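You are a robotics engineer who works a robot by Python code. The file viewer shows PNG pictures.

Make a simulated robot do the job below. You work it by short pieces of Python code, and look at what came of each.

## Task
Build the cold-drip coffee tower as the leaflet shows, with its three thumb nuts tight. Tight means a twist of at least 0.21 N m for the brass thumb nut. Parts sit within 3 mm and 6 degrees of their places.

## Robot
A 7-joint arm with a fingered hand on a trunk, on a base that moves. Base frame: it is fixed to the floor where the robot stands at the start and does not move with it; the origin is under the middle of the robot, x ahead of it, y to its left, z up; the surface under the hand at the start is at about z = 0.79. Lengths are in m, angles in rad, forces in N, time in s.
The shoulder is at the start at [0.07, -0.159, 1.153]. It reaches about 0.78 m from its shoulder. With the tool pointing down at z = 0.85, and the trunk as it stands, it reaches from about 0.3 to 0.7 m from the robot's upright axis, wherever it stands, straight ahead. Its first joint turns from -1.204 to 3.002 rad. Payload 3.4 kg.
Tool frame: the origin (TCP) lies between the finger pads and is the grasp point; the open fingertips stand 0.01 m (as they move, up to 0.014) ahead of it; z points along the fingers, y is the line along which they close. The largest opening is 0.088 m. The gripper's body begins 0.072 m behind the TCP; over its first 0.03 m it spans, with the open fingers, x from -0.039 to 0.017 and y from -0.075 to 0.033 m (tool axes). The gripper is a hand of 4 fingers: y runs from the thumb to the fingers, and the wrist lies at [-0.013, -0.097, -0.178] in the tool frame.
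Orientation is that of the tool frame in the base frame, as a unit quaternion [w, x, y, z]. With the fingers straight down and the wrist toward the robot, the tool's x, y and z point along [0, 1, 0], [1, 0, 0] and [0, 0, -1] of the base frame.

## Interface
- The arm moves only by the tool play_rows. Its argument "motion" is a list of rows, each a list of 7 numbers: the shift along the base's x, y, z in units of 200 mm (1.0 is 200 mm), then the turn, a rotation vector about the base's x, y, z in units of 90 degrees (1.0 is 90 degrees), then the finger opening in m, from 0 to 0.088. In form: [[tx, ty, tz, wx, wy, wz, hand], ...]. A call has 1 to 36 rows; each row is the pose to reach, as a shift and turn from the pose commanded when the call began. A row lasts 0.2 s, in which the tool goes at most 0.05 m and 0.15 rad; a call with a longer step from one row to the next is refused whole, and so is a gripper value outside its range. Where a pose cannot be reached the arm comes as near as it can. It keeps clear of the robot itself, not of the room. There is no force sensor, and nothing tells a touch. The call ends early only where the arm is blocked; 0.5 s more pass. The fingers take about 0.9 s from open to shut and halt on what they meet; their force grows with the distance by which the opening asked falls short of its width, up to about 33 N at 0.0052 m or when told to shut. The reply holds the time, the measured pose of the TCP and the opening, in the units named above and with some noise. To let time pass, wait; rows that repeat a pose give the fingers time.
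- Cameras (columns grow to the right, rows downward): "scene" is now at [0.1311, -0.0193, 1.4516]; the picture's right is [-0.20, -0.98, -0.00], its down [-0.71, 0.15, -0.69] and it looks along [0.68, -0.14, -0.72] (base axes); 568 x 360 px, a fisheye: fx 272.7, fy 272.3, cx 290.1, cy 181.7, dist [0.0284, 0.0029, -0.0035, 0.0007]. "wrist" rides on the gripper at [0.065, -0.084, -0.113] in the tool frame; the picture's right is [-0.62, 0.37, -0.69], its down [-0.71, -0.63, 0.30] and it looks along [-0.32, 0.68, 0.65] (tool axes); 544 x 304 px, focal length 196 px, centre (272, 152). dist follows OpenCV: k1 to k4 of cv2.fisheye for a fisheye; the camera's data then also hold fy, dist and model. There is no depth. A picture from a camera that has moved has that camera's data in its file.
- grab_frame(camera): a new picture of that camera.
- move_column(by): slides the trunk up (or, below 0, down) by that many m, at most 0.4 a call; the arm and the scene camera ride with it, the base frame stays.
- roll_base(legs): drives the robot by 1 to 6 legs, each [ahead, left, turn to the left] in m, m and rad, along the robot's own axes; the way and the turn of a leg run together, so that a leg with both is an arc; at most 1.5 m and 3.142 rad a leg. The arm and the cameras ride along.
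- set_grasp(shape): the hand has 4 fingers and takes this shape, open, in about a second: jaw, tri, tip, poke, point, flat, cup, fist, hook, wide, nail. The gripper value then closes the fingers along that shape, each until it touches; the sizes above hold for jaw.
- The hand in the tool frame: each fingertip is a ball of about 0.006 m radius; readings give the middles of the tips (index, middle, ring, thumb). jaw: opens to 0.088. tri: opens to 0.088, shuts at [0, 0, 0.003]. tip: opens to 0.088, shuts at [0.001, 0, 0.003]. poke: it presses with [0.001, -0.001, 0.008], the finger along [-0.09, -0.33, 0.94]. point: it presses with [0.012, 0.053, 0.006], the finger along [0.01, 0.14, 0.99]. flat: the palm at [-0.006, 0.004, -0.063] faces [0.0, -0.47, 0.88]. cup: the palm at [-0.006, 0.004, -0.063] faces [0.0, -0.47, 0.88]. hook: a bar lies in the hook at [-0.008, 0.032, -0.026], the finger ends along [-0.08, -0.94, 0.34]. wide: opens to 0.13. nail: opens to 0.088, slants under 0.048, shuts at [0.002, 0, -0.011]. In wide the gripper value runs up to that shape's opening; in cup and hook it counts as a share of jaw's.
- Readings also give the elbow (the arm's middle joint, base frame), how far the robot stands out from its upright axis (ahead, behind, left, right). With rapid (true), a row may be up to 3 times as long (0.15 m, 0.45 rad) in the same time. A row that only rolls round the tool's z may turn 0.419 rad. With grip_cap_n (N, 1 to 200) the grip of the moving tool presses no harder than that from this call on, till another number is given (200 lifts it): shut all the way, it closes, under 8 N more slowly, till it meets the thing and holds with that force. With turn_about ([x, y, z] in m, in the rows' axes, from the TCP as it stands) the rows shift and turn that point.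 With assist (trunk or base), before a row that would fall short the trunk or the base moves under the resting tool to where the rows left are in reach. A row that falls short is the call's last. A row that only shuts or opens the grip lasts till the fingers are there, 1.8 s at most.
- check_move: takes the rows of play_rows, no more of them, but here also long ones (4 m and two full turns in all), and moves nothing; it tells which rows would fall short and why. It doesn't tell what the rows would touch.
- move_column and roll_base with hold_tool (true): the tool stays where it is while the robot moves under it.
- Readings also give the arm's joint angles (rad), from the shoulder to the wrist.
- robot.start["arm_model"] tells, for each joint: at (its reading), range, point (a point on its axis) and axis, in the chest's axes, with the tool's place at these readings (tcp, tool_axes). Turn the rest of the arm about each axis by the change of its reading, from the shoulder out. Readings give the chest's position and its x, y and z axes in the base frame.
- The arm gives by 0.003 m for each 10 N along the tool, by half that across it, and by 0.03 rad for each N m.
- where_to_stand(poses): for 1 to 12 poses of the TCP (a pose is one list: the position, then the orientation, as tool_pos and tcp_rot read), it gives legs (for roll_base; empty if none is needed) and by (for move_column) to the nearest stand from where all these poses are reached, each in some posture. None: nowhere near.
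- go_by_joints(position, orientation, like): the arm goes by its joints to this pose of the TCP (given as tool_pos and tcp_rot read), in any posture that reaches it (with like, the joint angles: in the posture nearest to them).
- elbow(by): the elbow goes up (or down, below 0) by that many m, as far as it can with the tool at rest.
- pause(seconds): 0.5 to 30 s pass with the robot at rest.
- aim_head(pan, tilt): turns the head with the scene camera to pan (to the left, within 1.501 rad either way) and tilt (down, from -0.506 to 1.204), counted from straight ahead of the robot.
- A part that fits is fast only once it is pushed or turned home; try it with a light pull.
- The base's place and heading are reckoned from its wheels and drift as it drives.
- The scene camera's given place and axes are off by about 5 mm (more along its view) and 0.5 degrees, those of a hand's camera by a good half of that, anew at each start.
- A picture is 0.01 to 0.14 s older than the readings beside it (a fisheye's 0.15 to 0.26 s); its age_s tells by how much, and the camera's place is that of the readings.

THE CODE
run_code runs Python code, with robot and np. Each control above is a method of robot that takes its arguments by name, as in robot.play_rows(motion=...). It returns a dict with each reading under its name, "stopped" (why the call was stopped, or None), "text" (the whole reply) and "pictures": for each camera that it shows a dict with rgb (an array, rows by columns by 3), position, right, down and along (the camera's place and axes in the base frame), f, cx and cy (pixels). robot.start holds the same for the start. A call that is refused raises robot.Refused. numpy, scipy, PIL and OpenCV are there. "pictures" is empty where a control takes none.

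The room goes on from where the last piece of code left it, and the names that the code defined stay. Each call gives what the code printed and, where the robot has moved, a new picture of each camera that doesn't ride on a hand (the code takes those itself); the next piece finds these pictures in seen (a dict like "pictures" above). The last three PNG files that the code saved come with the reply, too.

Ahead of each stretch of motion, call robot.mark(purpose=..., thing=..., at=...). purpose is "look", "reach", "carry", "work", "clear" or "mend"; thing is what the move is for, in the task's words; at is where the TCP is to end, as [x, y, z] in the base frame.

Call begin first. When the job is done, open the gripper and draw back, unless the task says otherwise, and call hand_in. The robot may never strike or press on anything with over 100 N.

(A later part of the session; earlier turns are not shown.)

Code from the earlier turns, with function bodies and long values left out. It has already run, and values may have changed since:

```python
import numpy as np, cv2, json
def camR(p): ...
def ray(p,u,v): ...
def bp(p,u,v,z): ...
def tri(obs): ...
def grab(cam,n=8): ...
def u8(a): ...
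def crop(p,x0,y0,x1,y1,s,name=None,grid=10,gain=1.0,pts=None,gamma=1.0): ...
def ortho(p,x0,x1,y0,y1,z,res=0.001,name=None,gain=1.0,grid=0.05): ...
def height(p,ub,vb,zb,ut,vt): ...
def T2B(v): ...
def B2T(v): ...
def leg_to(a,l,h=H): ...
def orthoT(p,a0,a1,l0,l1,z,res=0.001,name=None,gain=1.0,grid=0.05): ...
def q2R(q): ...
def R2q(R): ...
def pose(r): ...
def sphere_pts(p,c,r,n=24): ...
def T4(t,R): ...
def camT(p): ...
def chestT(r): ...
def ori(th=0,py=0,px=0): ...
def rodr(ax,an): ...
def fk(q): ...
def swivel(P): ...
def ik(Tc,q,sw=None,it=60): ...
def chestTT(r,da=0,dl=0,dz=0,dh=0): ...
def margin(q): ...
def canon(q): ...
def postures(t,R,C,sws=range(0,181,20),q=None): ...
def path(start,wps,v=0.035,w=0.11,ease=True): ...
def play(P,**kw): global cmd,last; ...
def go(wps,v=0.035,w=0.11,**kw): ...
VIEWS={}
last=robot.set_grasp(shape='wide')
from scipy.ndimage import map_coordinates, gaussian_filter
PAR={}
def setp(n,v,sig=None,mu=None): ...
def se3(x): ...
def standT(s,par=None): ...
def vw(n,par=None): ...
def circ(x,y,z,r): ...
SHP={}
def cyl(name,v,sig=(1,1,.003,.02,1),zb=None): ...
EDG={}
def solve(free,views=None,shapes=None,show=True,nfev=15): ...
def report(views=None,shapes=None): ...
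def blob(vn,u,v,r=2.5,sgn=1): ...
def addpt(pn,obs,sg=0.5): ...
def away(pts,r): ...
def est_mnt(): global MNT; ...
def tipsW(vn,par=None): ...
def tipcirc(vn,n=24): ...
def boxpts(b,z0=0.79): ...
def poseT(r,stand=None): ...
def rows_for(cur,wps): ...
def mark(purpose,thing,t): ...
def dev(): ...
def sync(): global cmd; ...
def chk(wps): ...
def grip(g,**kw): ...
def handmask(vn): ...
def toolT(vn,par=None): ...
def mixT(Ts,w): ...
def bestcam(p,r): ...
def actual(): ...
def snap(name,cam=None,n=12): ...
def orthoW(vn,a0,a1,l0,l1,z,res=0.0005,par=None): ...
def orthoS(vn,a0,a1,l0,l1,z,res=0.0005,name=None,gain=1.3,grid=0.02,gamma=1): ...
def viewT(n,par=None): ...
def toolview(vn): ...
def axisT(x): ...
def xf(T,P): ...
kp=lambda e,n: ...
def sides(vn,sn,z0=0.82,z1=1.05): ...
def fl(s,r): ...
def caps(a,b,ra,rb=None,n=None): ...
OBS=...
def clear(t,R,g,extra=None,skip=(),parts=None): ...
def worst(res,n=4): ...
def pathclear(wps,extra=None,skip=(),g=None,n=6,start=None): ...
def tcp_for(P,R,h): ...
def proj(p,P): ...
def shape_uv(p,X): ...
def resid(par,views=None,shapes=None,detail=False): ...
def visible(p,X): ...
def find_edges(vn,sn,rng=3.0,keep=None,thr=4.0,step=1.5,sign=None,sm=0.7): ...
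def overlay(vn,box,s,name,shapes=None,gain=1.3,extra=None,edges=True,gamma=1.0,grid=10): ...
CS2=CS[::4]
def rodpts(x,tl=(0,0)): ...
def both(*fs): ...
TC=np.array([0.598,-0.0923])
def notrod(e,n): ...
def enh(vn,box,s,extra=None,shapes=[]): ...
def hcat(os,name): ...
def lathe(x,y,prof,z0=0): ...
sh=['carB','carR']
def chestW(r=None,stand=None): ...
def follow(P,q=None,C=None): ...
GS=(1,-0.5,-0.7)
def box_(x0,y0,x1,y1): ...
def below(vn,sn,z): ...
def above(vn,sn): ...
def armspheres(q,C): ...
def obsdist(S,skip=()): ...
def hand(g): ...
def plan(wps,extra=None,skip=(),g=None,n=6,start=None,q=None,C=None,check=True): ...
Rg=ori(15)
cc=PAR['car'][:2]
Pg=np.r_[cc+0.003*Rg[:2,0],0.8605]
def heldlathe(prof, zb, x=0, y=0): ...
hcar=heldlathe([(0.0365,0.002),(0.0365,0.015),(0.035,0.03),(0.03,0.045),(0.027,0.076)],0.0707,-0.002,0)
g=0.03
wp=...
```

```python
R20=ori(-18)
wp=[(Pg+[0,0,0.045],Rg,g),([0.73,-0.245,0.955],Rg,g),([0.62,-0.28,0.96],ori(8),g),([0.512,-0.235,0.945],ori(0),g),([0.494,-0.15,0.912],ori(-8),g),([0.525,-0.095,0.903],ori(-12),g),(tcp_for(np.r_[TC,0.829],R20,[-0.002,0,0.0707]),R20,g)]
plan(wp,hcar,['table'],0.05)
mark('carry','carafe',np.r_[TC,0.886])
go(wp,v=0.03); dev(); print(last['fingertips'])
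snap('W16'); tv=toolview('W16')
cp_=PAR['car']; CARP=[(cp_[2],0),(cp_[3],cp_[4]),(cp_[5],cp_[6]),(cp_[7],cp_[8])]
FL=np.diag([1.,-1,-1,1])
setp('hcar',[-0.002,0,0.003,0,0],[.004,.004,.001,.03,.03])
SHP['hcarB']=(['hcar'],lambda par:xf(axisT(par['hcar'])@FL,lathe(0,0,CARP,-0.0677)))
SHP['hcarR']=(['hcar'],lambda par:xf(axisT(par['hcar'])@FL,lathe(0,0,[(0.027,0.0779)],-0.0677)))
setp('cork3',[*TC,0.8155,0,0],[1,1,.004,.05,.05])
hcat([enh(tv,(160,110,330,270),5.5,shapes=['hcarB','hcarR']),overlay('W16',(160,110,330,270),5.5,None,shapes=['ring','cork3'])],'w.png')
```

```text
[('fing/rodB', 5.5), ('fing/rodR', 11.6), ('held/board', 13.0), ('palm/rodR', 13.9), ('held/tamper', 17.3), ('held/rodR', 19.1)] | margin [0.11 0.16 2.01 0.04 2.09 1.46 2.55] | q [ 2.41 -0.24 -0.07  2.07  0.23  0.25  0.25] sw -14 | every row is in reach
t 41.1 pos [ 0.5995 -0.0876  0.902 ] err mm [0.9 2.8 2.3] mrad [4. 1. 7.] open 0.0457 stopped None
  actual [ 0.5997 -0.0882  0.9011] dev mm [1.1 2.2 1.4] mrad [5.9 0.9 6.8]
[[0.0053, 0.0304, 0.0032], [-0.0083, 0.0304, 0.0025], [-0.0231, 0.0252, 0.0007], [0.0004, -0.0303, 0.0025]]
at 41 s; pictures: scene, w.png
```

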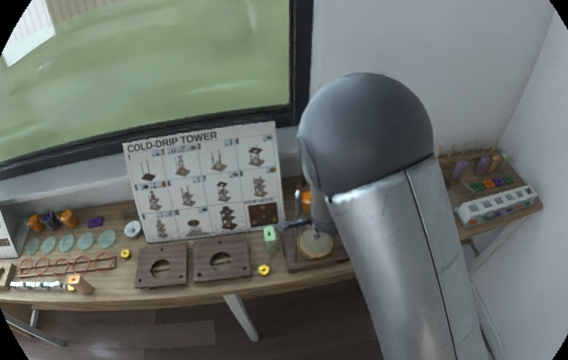

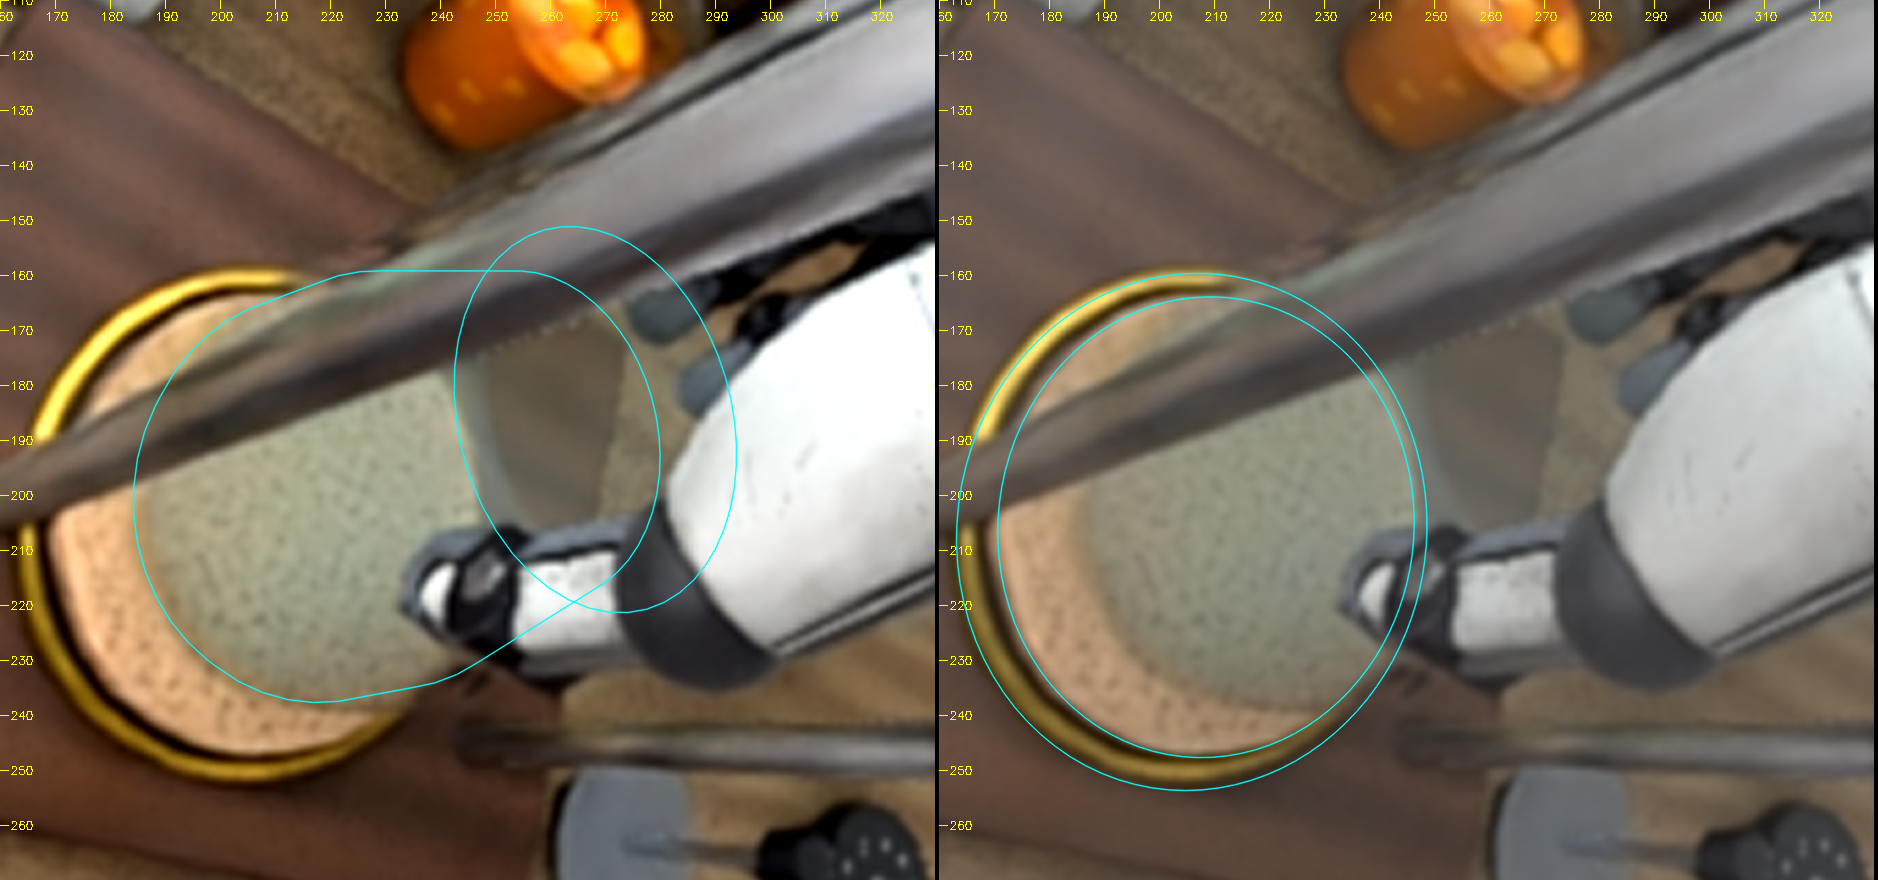

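```python
def notrod16(e,n):
    x,y=e[:,0],e[:,1]; top=191-(x-165)*0.56; bot=205-(x-165)*0.355
    return ((y<top-2)|(y>bot+2))
for rng in(3,1.5):
    find_edges(tv,'hcarB',rng,sign=(1,0.3,0),thr=1.5,keep=both(notrod16,lambda e,n:(e[:,0]<232)),sm=1.2)
    find_edges(tv,'hcarR',rng,thr=1.5,keep=both(notrod16,lambda e,n:(e[:,0]<255)&(e[:,1]<205)&(e[:,1]>178)),sign=(1,1,1),sm=1.2)
    find_edges('W16','ring',rng,sign=(-0.7,-0.8,0.6),keep=both(notrod16,lambda e,n:e[:,0]<228))
    find_edges('W16','cork3',rng,sign=(-1,-1,-1),keep=both(notrod16,lambda e,n:e[:,0]<222))
    solve(['hcar','n_W16'],views=[tv,'W16'],shapes=['hcarB','ring'],show=['hcar','n_W16'] if rng<2 else False)
    solve(['cork3'],views=['W16'],show=rng<2)
T=toolT('W16'); Bc=xf(T@axisT(PAR['hcar']),[[0,0,0.0677],[0,0,-0.01]]); print(T[:3,3],Bc)
hcat([enh(tv,(160,110,330,270),5.5,shapes=['hcarB','hcarR']),overlay('W16',(160,110,330,270),5.5,None,shapes=['ring','cork3'])],'w.png')
```

```text
hcar [-0.0011  0.0014  0.0008  0.0556 -0.0011] sd [ 1.1  1.3  0.8 23.2 20.9]
n_W16 [ 0.0004  0.0007 -0.0008 -0.0018  0.0002 -0.0006] sd [0.3 0.3 0.3 1.  1.  1.2]
cost 65 n 165
cork3 [ 0.5969 -0.0917  0.8158 -0.0201 -0.0189] sd [ 0.2  0.3  1.  28.7 22.1]
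cost 18 n 188
[ 0.59843092 -0.08851874  0.90168885] [[ 0.59566298 -0.08856012  0.83329734]
 [ 0.5999845  -0.09018662  0.91086002]]
at 41 s; pictures: w.png
```

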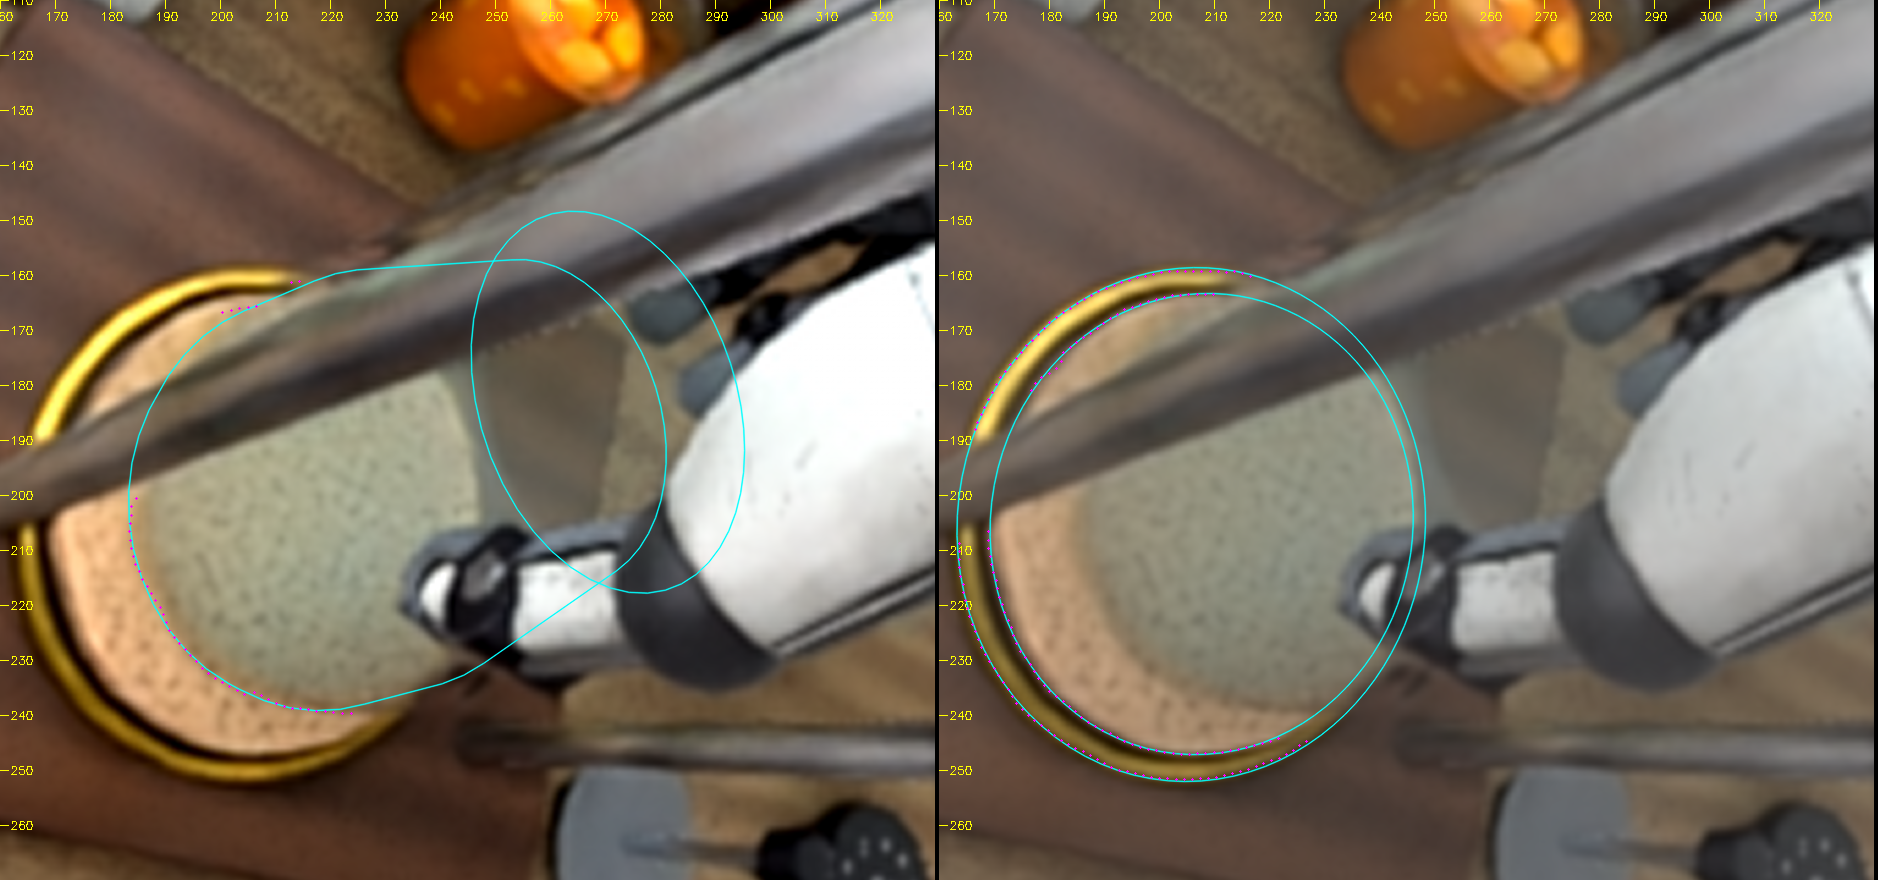

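```python
cmd=[T[:3,3].copy(),T[:3,:3].copy(),g]
P0=cmd[0]+[0.002,-0.003,0]; P0[2]=0.8855
go([(P0,cmd[1],g)],v=0.006); dev()
snap('W17')
setp('car2',[*TC,0.8153,0,0],[1,1,.0007,.015,.015])
SHP['car2B']=(['car2'],lambda par:xf(axisT(par['car2']),lathe(0,0,CARP))); SHP['car2R']=(['car2'],lambda par:xf(axisT(par['car2']),lathe(0,0,[(0.027,0.0779)])))
hcat([enh('W17',(160,120,310,270),7,shapes=['car2B','car2R','ring'])],'w.png')
```

```text
t 42.1 pos [ 0.6019 -0.0915  0.8887] err mm [1.5 0.1 3.2] mrad [-4. -9.  2.] open 0.0459 stopped None
  actual [ 0.6021 -0.0922  0.8879] dev mm [ 1.7 -0.6  2.4] mrad [-1.4 -8.7  0.4]
at 42 s; pictures: scene, w.png
```

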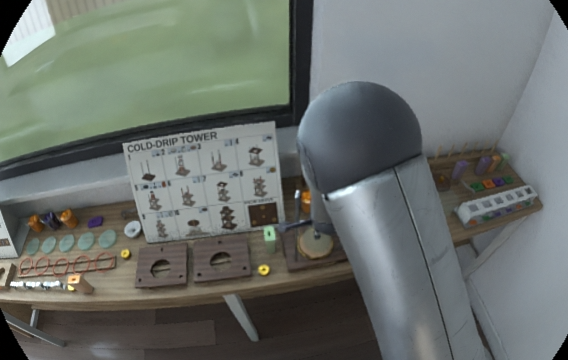

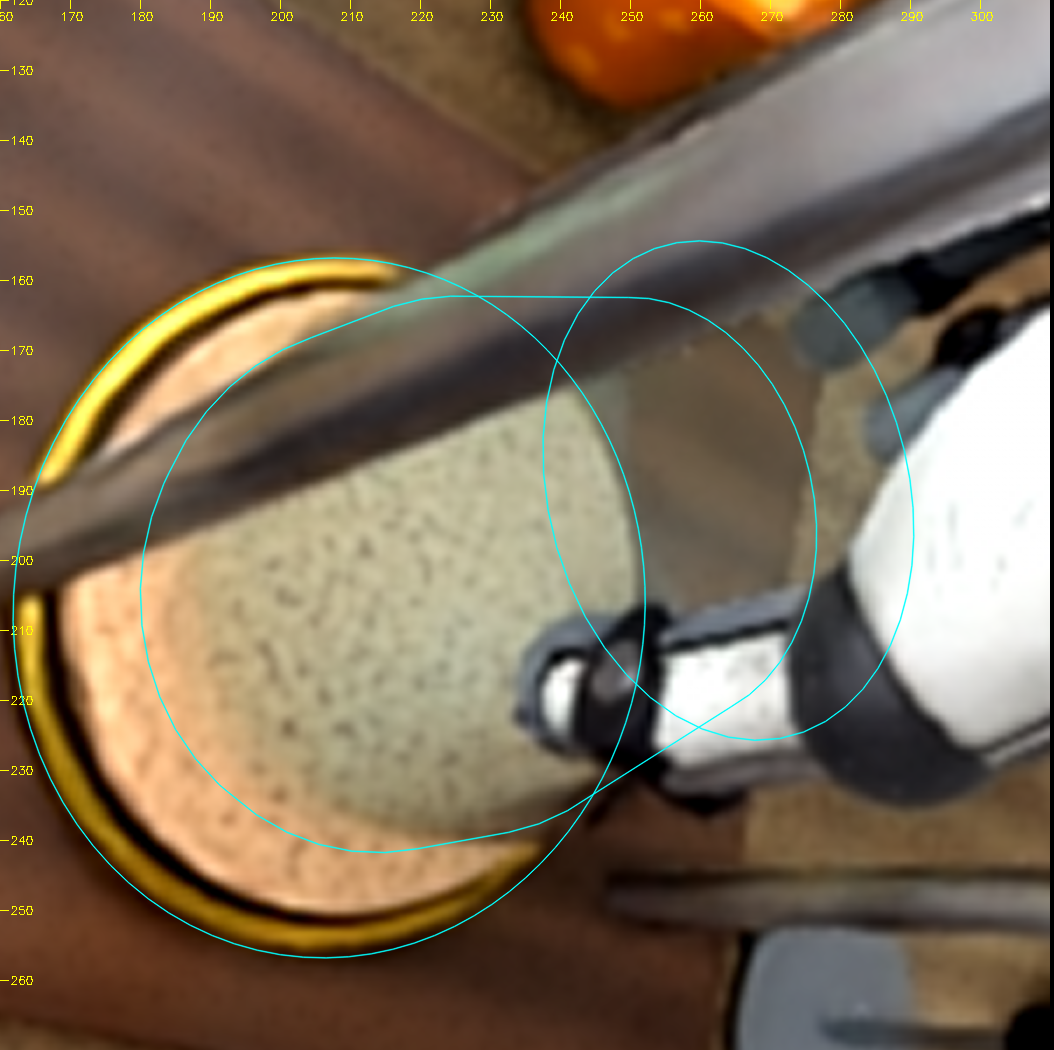

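```python
def notrod17(e,n):
    x,y=e[:,0],e[:,1]; top=190-(x-165)*0.56; bot=205-(x-165)*0.38
    return ((y<top-2)|(y>bot+2))
for rng in(2.5,1.5):
    find_edges('W17','ring',rng,sign=(-0.7,-0.8,0.6),keep=both(notrod17,lambda e,n:e[:,0]<232))
    solve(['n_W17'],views=['W17'],shapes=['ring'],show=['n_W17'] if rng<2 else False)
print(toolT('W17')[:3,3])
def ratio(vn,box,s,shapes=[],extra=None):
    im=VIEWS[vn]['rgb']; g=gaussian_filter(np.log((im[...,1]+im[...,2])/2+5)-np.log(im[...,0]+5),0.5)
    x0,y0,x1,y1=box; lo,hi=np.percentile(g[y0:y1,x0:x1],[8,90])
    VIEWS[vn]['rgb']=np.repeat(np.clip((g-lo)/(hi-lo)*255,0,255)[...,None],3,2).astype(np.float32)
    try: o=overlay(vn,box,s,None,shapes=shapes,gain=1.0,extra=extra)
    finally: VIEWS[vn]['rgb']=im
    return o
PAR['car2'][:2]=[0.6005,-0.0945]
for rng in(3,1.5):
    find_edges('W17','car2B',rng,sign=(1,0.0,-0.6),thr=0.8,keep=both(notrod17,lambda e,n:(e[:,0]<236)),sm=1.5)
    solve(['car2'],views=['W17'],shapes=['car2B'],show=rng<2)
hcat([ratio('W17',(160,140,300,270),6.5,shapes=['car2B','car2R']),enh('W17',(160,140,300,270),6.5,shapes=[])],'w.png')
```

```text
n_W17 [ 0.0002  0.0001 -0.0011 -0.0008 -0.0002 -0.0002] sd [0.3 0.2 0.3 1.  1.  1.2]
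cost 29 n 118
[ 0.60130173 -0.09183628  0.88867796]
car2 [ 0.5996 -0.0947  0.8152 -0.0059  0.0074] sd [ 0.2  0.4  0.7 14.5 12.1]
cost 39 n 49
at 42 s; pictures: w.png
```

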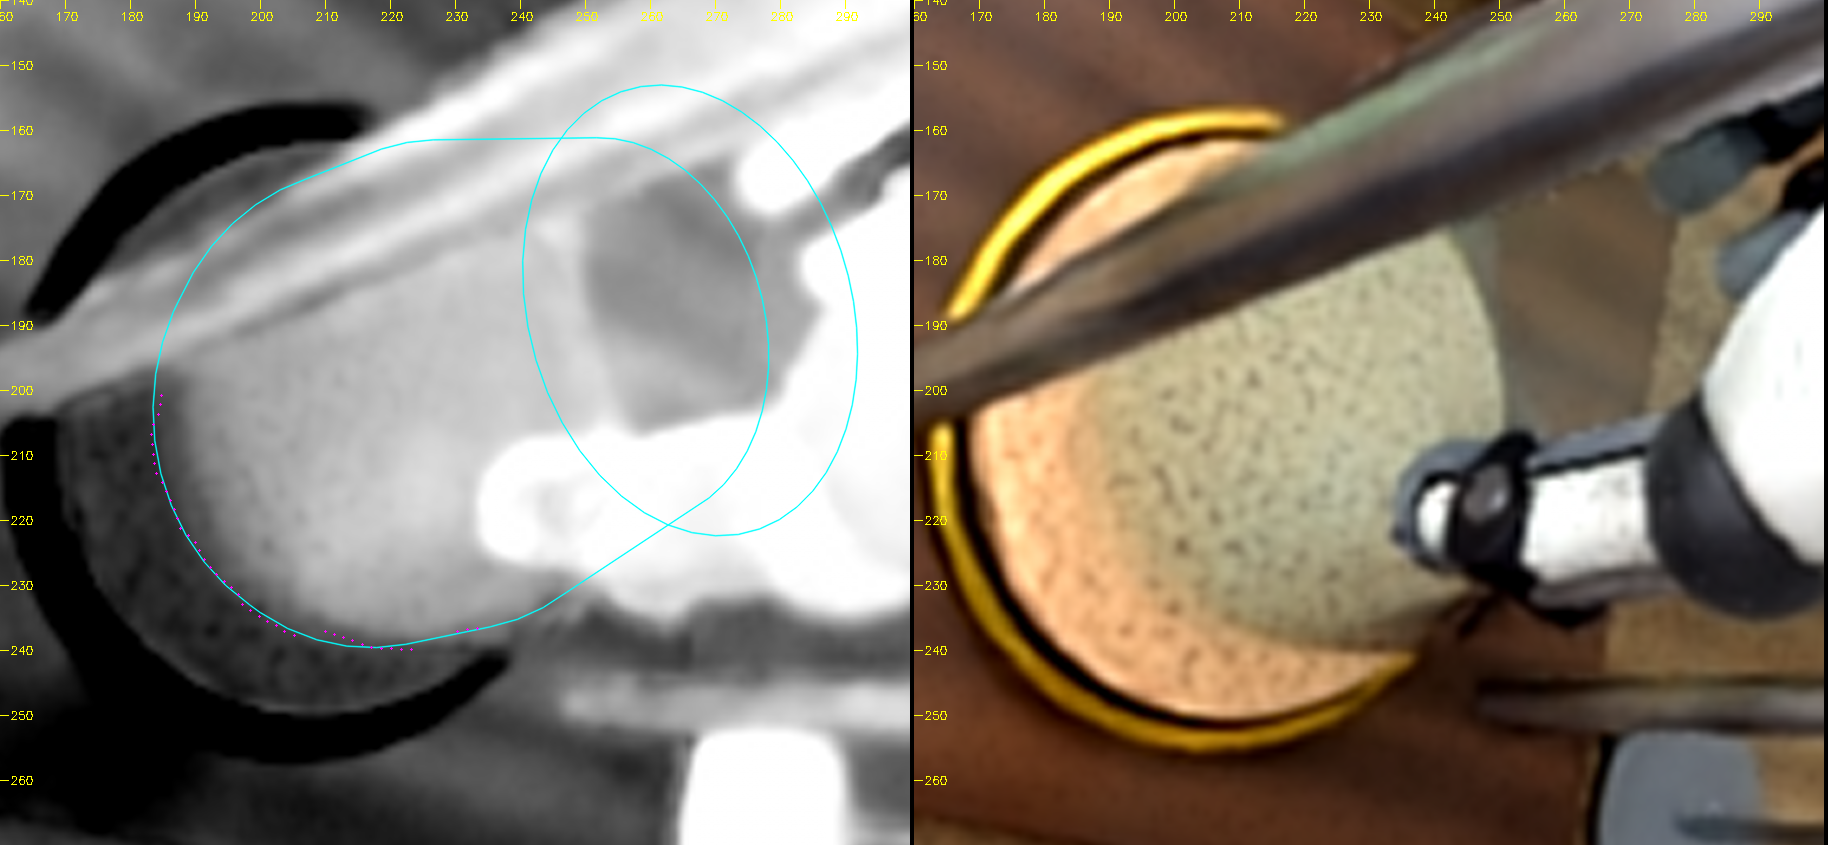

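```python
P1=cmd[0]+[-0.001,0.0015,0]
play([(np.r_[cmd[0][:2],0.8905],cmd[1],g),(np.r_[P1[:2],0.8915],cmd[1],g),(np.r_[P1[:2],0.8895],cmd[1],g),(np.r_[P1[:2],0.8873],cmd[1],g)]); dev()
mark('clear','carafe',[0.52,-0.09,0.93])
grip(0.066); dev()
go([(np.r_[P1[:2]+[-0.002,0],0.915],cmd[1],0.068),([0.55,-0.092,0.92],ori(-10),0.068)],v=0.025); dev()
snap('W18')
hcat([ratio('W18',(170,80,310,230),6,shapes=['car2B','car2R']),enh('W18',(170,80,310,230),6,shapes=['ring'])],'w.png')
```

```text
t 43.2 pos [ 0.6008 -0.0918  0.8889] err mm [ 1.3 -1.8  1.6] mrad [-1. -7. -0.] open 0.0458 stopped None
  actual [ 0.601  -0.0916  0.8885] dev mm [ 1.6 -1.6  1.2] mrad [-0.4 -5.9  0.8]
t 44.3 pos [ 0.6013 -0.0918  0.8847] err mm [ 1.8 -1.8 -2.6] mrad [ 1. -5. -0.] open 0.0671 stopped None
  actual [ 0.6008 -0.0915  0.8849] dev mm [ 1.4 -1.5 -2.4] mrad [ 0.2 -4.7  0.5]
t 46.4 pos [ 0.551  -0.0939  0.9172] err mm [ 1.  -1.9 -2.8] mrad [-3. -3. -2.] open 0.0688 stopped None
  actual [ 0.5516 -0.094   0.9174] dev mm [ 1.6 -2.  -2.6] mrad [-2.6 -3.2 -3.5]
at 46 s; pictures: scene, w.png
```

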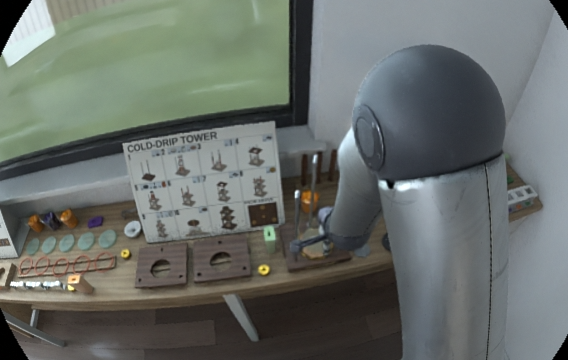

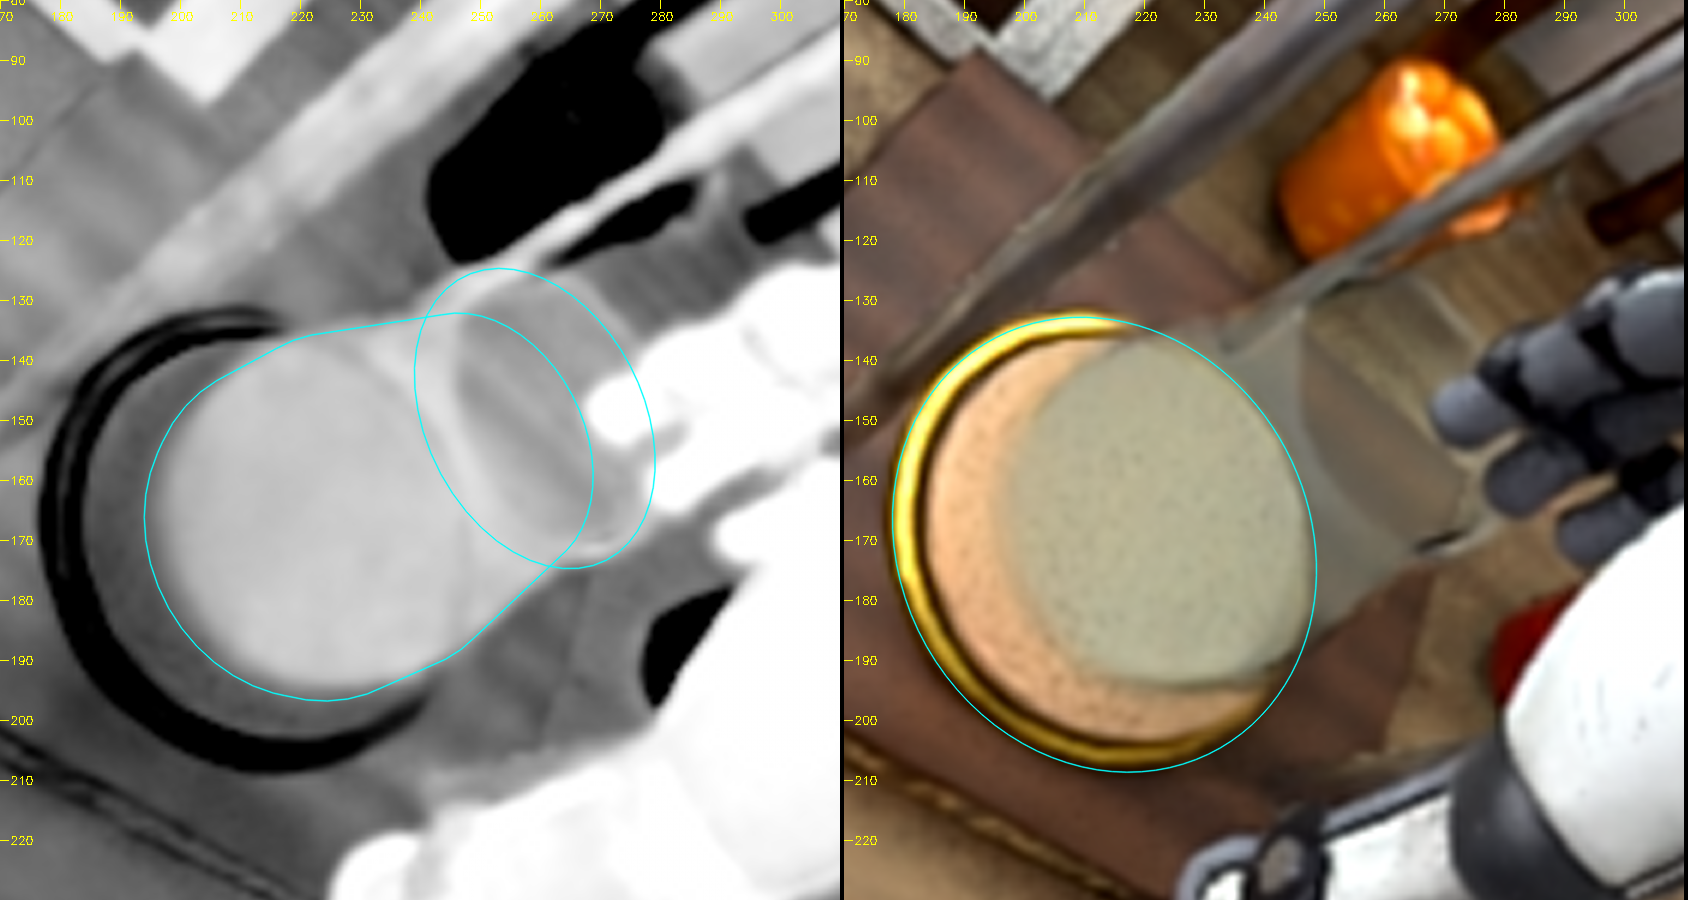

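```python
snap('S18')
def find_ratio(vn,sn,rng,sgn=-1,thr=0.6,**kw):
    im=VIEWS[vn]['rgb']; g=100*(np.log((im[...,1]+im[...,2])/2+5)-np.log(im[...,0]+5))
    VIEWS[vn]['rgb']=np.repeat(g[...,None],3,2)
    try: return find_edges(vn,sn,rng,sign=(sgn,sgn,sgn),thr=thr,**kw)
    finally: VIEWS[vn]['rgb']=im
# refit the carafe's shape with the same kind of edges, so both places compare alike
for rng in(2,1.3):
    for v,bad in(('W1',(100,48,134,90)),('W2',(100,49,136,90)),('W3',(100,78,148,120)),('W4',(60,68,152,120)),('W0',(190,86,219,120)),('S1',(0,0,1,1))):
        nb=lambda e,n,b=box_(*bad):~b(e,n)
        find_ratio(v,'carB',rng,keep=both(below(v,'car',0.845),nb),sm=1.2)
    find_ratio('W14','carB',rng,keep=lambda e,n:e[:,0]<222,sm=1.2)
    solve(['car'],shapes=['carB','carR'],show=rng<2)
cp_=PAR['car']; CARP=[(cp_[2],0),(cp_[3],cp_[4]),(cp_[5],cp_[6]),(cp_[7],cp_[8])]
for k in[('W17','car2B')]: EDG.pop(k)
setp('car2',[0.601,-0.095,0.816,0,0],[1,1,.002,.003,.003])
for rng in(2.5,1.3):
    find_edges('W18','ring',rng,sign=(-0.7,-0.8,0.6),keep=lambda e,n:(e[:,0]<214)|((e[:,1]>198)&(e[:,0]<236)))
    find_edges('W18','cork3',rng,sign=(-1,-1,-1),keep=lambda e,n:(e[:,0]<212)|((e[:,1]>197)&(e[:,0]<234)))
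    find_ratio('W18','car2B',rng,keep=lambda e,n:(e[:,0]<212)|((e[:,1]>176)&(e[:,0]<262))|((e[:,0]>222)&(e[:,0]<238)),sm=1.2)
    find_ratio('W18','car2R',rng,keep=lambda e,n:((e[:,0]>262)&(e[:,1]<140))|((e[:,1]>168)&(e[:,0]>268)&(e[:,0]<278)),sm=1.2)
    solve(['car2','n_W18'],views=['W18'],shapes=['car2B','car2R','ring'],show=['car2','n_W18'] if rng<2 else False)
solve(['cork3'],shapes=['cork3'],views=['W16','W18'])
hcat([ratio('W18',(170,100,310,230),7,shapes=['car2B','car2R']),overlay('S18',(280,205,350,275),12,None,shapes=['car2B','car2R'])],'w.png')
```

```text
car [ 0.7442 -0.221   0.0356  0.0368  0.0041  0.0351  0.0268  0.0246  0.0632
  0.027   0.0778] sd [0.1 0.  0.2 0.1 0.5 0.3 1.6 1.6 5.5 0.1 0.2]
cost 223 n 600
car2 [ 6.010e-01 -9.580e-02  8.181e-01 -1.000e-04  6.000e-04] sd [0.3 0.3 0.5 2.7 2.7]
n_W18 [-0.0001  0.0007 -0.0006 -0.0015 -0.0005 -0.0003] sd [0.3 0.3 0.3 1.  1.  1.2]
cost 49 n 217
cork3 [ 0.597  -0.0921  0.8155 -0.0326 -0.0236] sd [ 0.2  0.2  0.8 20.8 16.6]
cost 17 n 164
at 46 s; pictures: w.png
```

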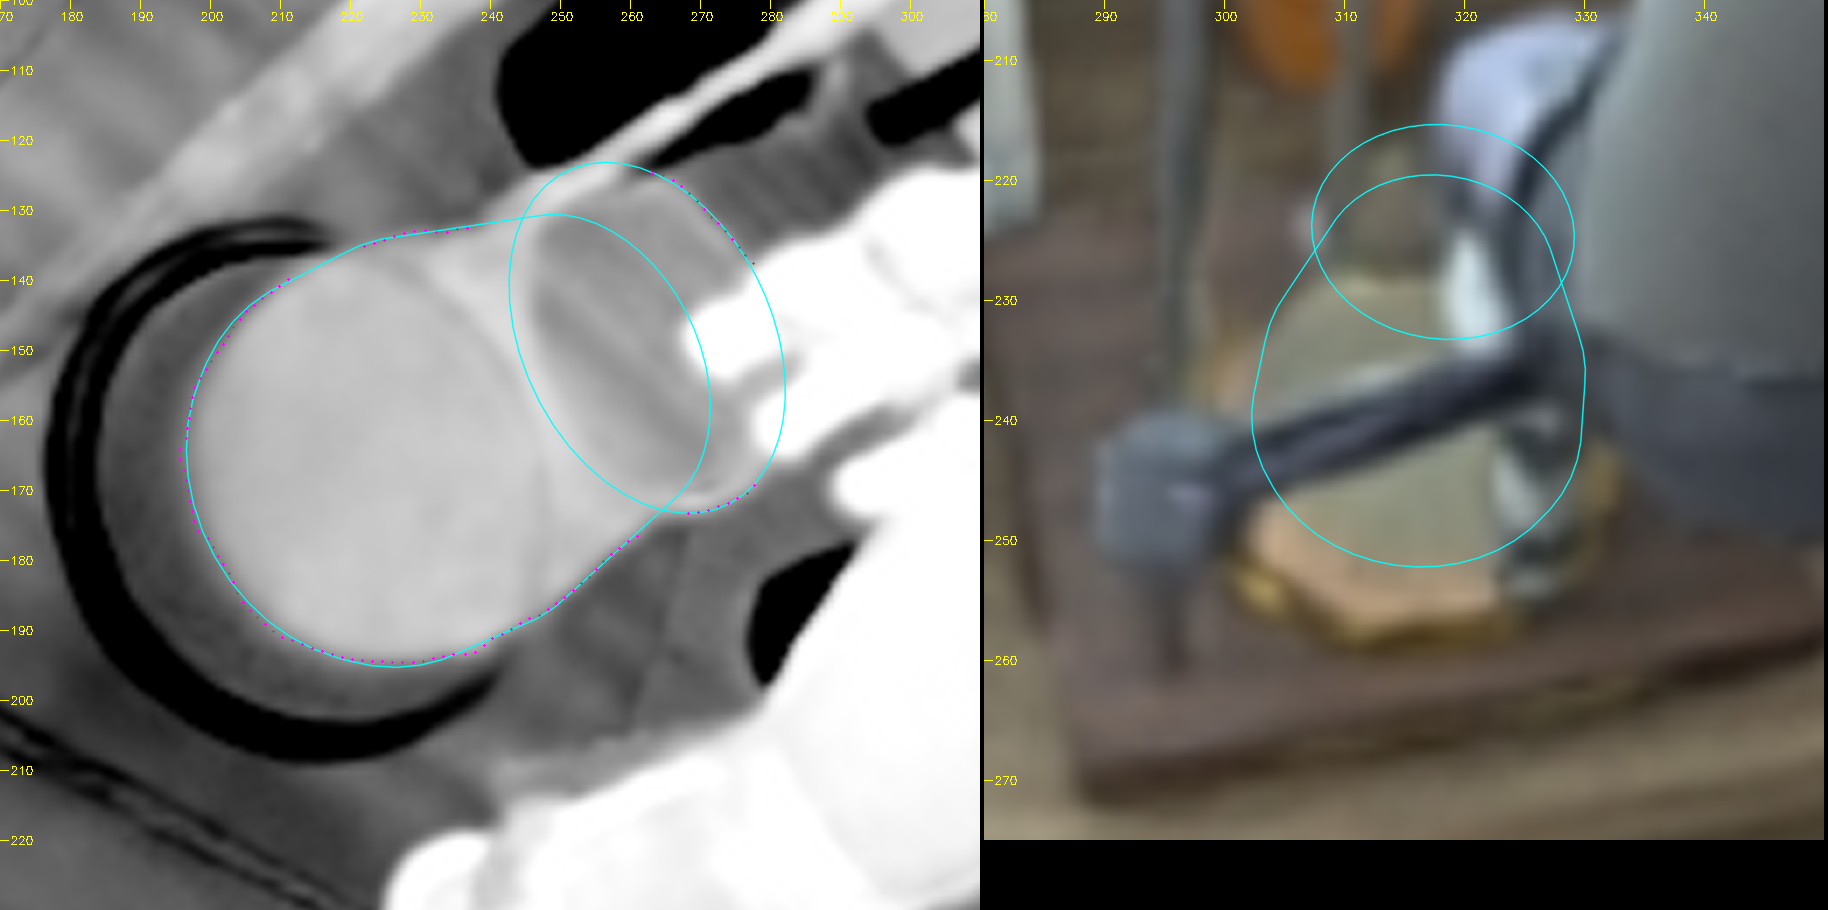

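```python
T=toolT('W18'); cmd=[T[:3,3]+[0,0.0004,0.0006],T[:3,:3].copy(),cmd[2]]
TC=np.array([0.598,-0.0924]); hcar=np.array([-0.004,0.0015,0])
Pa=tcp_for(np.r_[PAR['car2'][:2],0.8875],R20,hcar); Pb=tcp_for(np.r_[TC,0.8875],R20,hcar)
mark('mend','carafe',Pb)
go([(Pa+[-0.002,0,0.028],R20,0.068),(Pa,R20,0.064)],v=0.022); dev()
grip(0.03,grip_cap_n=12); dev()
play([(Pa+[0,0,0.004],R20,0.03),(Pa+[0,0,0.007],R20,0.03),(Pb+[0,0,0.007],R20,0.03),(Pb+[0,0,0.003],R20,0.03),(Pb+[0,0,-0.0005],R20,0.03)]); dev()
snap('W19')
EDG.pop(('W18','car2B')); EDG.pop(('W18','car2R')); setp('car2',[*TC,0.818,0,0],[1,1,.0005,.01,.01])
for rng in(2.5,1.3):
    find_edges('W19','ring',rng,sign=(-0.7,-0.8,0.6),keep=both(notrod17,lambda e,n:e[:,0]<232))
    find_ratio('W19','car2B',rng+0.5,keep=both(lambda e,n:e[:,1]>204,lambda e,n:(e[:,0]<236)),sm=1.2)
    solve(['car2','n_W19'],views=['W19'],shapes=['car2B','ring'],show=['car2','n_W19'] if rng<2 else False)
hcat([ratio('W19',(160,140,300,270),7,shapes=['car2B','car2R'])],'w.png')
```

```text
t 47.9 pos [ 0.6012 -0.0918  0.8891] err mm [ 0.4 -0.3  1.6] mrad [-1.  1.  3.] open 0.0654 stopped None
  actual [ 0.6012 -0.0922  0.8879] dev mm [ 0.5 -0.7  0.4] mrad [-0.7  2.6  1.7]
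t 49.2 pos [ 0.6032 -0.0923  0.8881] err mm [ 2.5 -0.8  0.6] mrad [-1.  1.  3.] open 0.0456 stopped None
  actual [ 0.6025 -0.0917  0.8876] dev mm [ 1.7 -0.2  0.1] mrad [-0.7  1.8  2.3]
t 50.7 pos [ 0.5982 -0.0877  0.8875] err mm [0.4 0.4 0.5] mrad [-1.  1.  3.] open 0.0453 stopped None
  actual [ 0.5985 -0.0872  0.8872] dev mm [0.7 1.  0.2] mrad [-0.2  2.1  2.3]
car2 [ 0.5969 -0.0927  0.818  -0.0036  0.0039] sd [0.2 0.4 0.5 9.8 9.6]
n_W19 [ 0.0003  0.     -0.0009 -0.0003  0.0001 -0.0001] sd [0.3 0.2 0.3 1.  1.  1.2]
cost 67 n 158
at 51 s; pictures: scene, w.png
```

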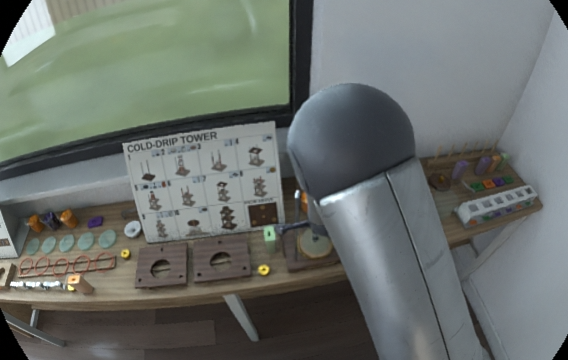

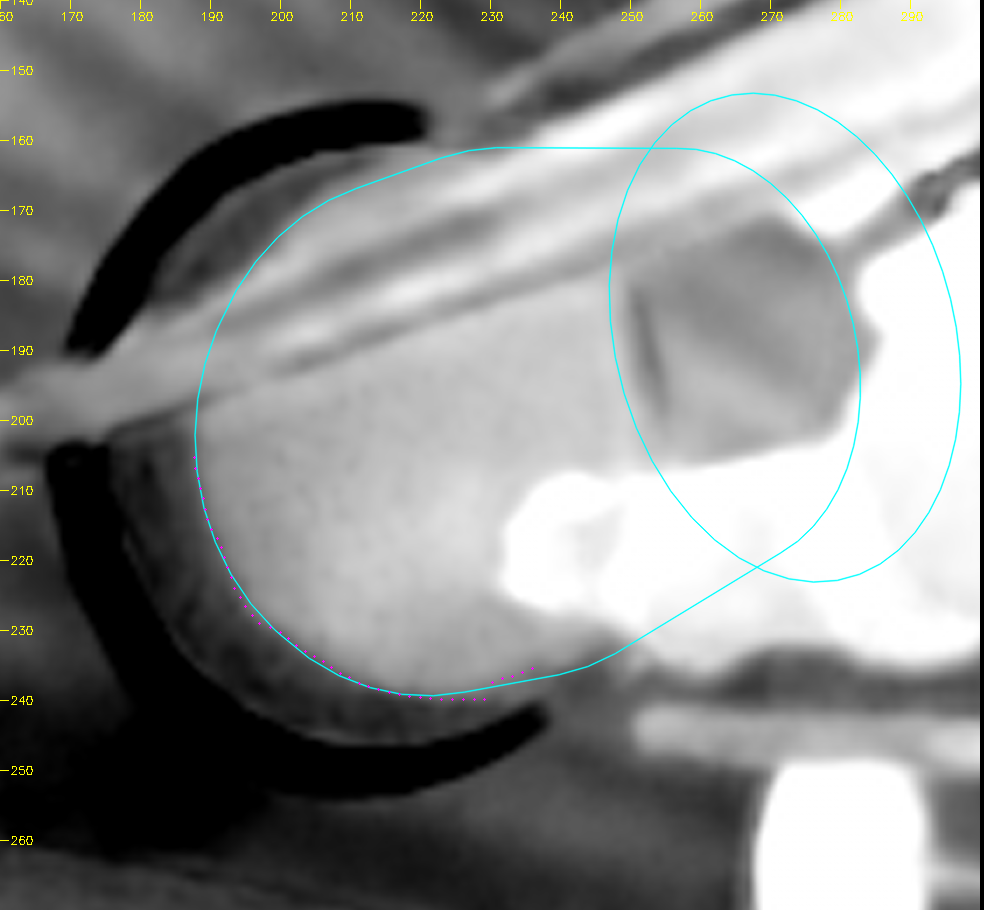

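```python
mark('clear','carafe',[0.50,-0.085,0.925])
grip(0.064)
wp=[(Pb+[-0.002,0,0.028],R20,0.068),([0.55,-0.092,0.92],ori(-10),0.068),([0.497,-0.088,0.922],ori(-10),0.068)]
plan(wp); go(wp,v=0.028); dev()
snap('W20'); snap('S20')
EDG.pop(('W19','car2B')); setp('car2',[*TC,0.818,0,0],[1,1,.0007,.003,.003])
hcat([ratio('W20',(180,50,320,190),6.5,shapes=['car2B','car2R','ring']),overlay('W20',(180,50,320,190),6.5,None,shapes=[])],'w.png')
hcat([overlay('S0',(170,150,215,200),13,None,shapes=[]),overlay('S1',(105,232,150,298),12,None,shapes=[]),overlay('S2',(112,205,157,265),13,None,shapes=[])],'s.png')
```

```text
t 51.8 pos [ 0.5994 -0.088   0.8876] err mm [1.6 0.2 0.6] mrad [-0.  3.  3.] open 0.0656 stopped None
[('fing/rodB', 2.9), ('palm/rodR', 14.8), ('fing/rodR', 17.9), ('palm/rodL', 18.3), ('wrist/rodL', 19.1), ('cam/rodL', 21.5)] | margin [0.33 0.15 2.49 0.02 2.64 1.52 2.73] | q [ 2.64 -0.14 -0.01  2.5   0.07  0.49  0.19] sw -7 | every row is in reach
t 53.5 pos [ 0.497  -0.0901  0.9227] err mm [ 0.  -2.1  0.7] mrad [ 0. -3.  5.] open 0.0686 stopped None
  actual [ 0.497  -0.0894  0.922 ] dev mm [ 0.  -1.4 -0. ] mrad [ 0.5 -1.7  4.3]
at 54 s; pictures: scene, w.png, s.png
```

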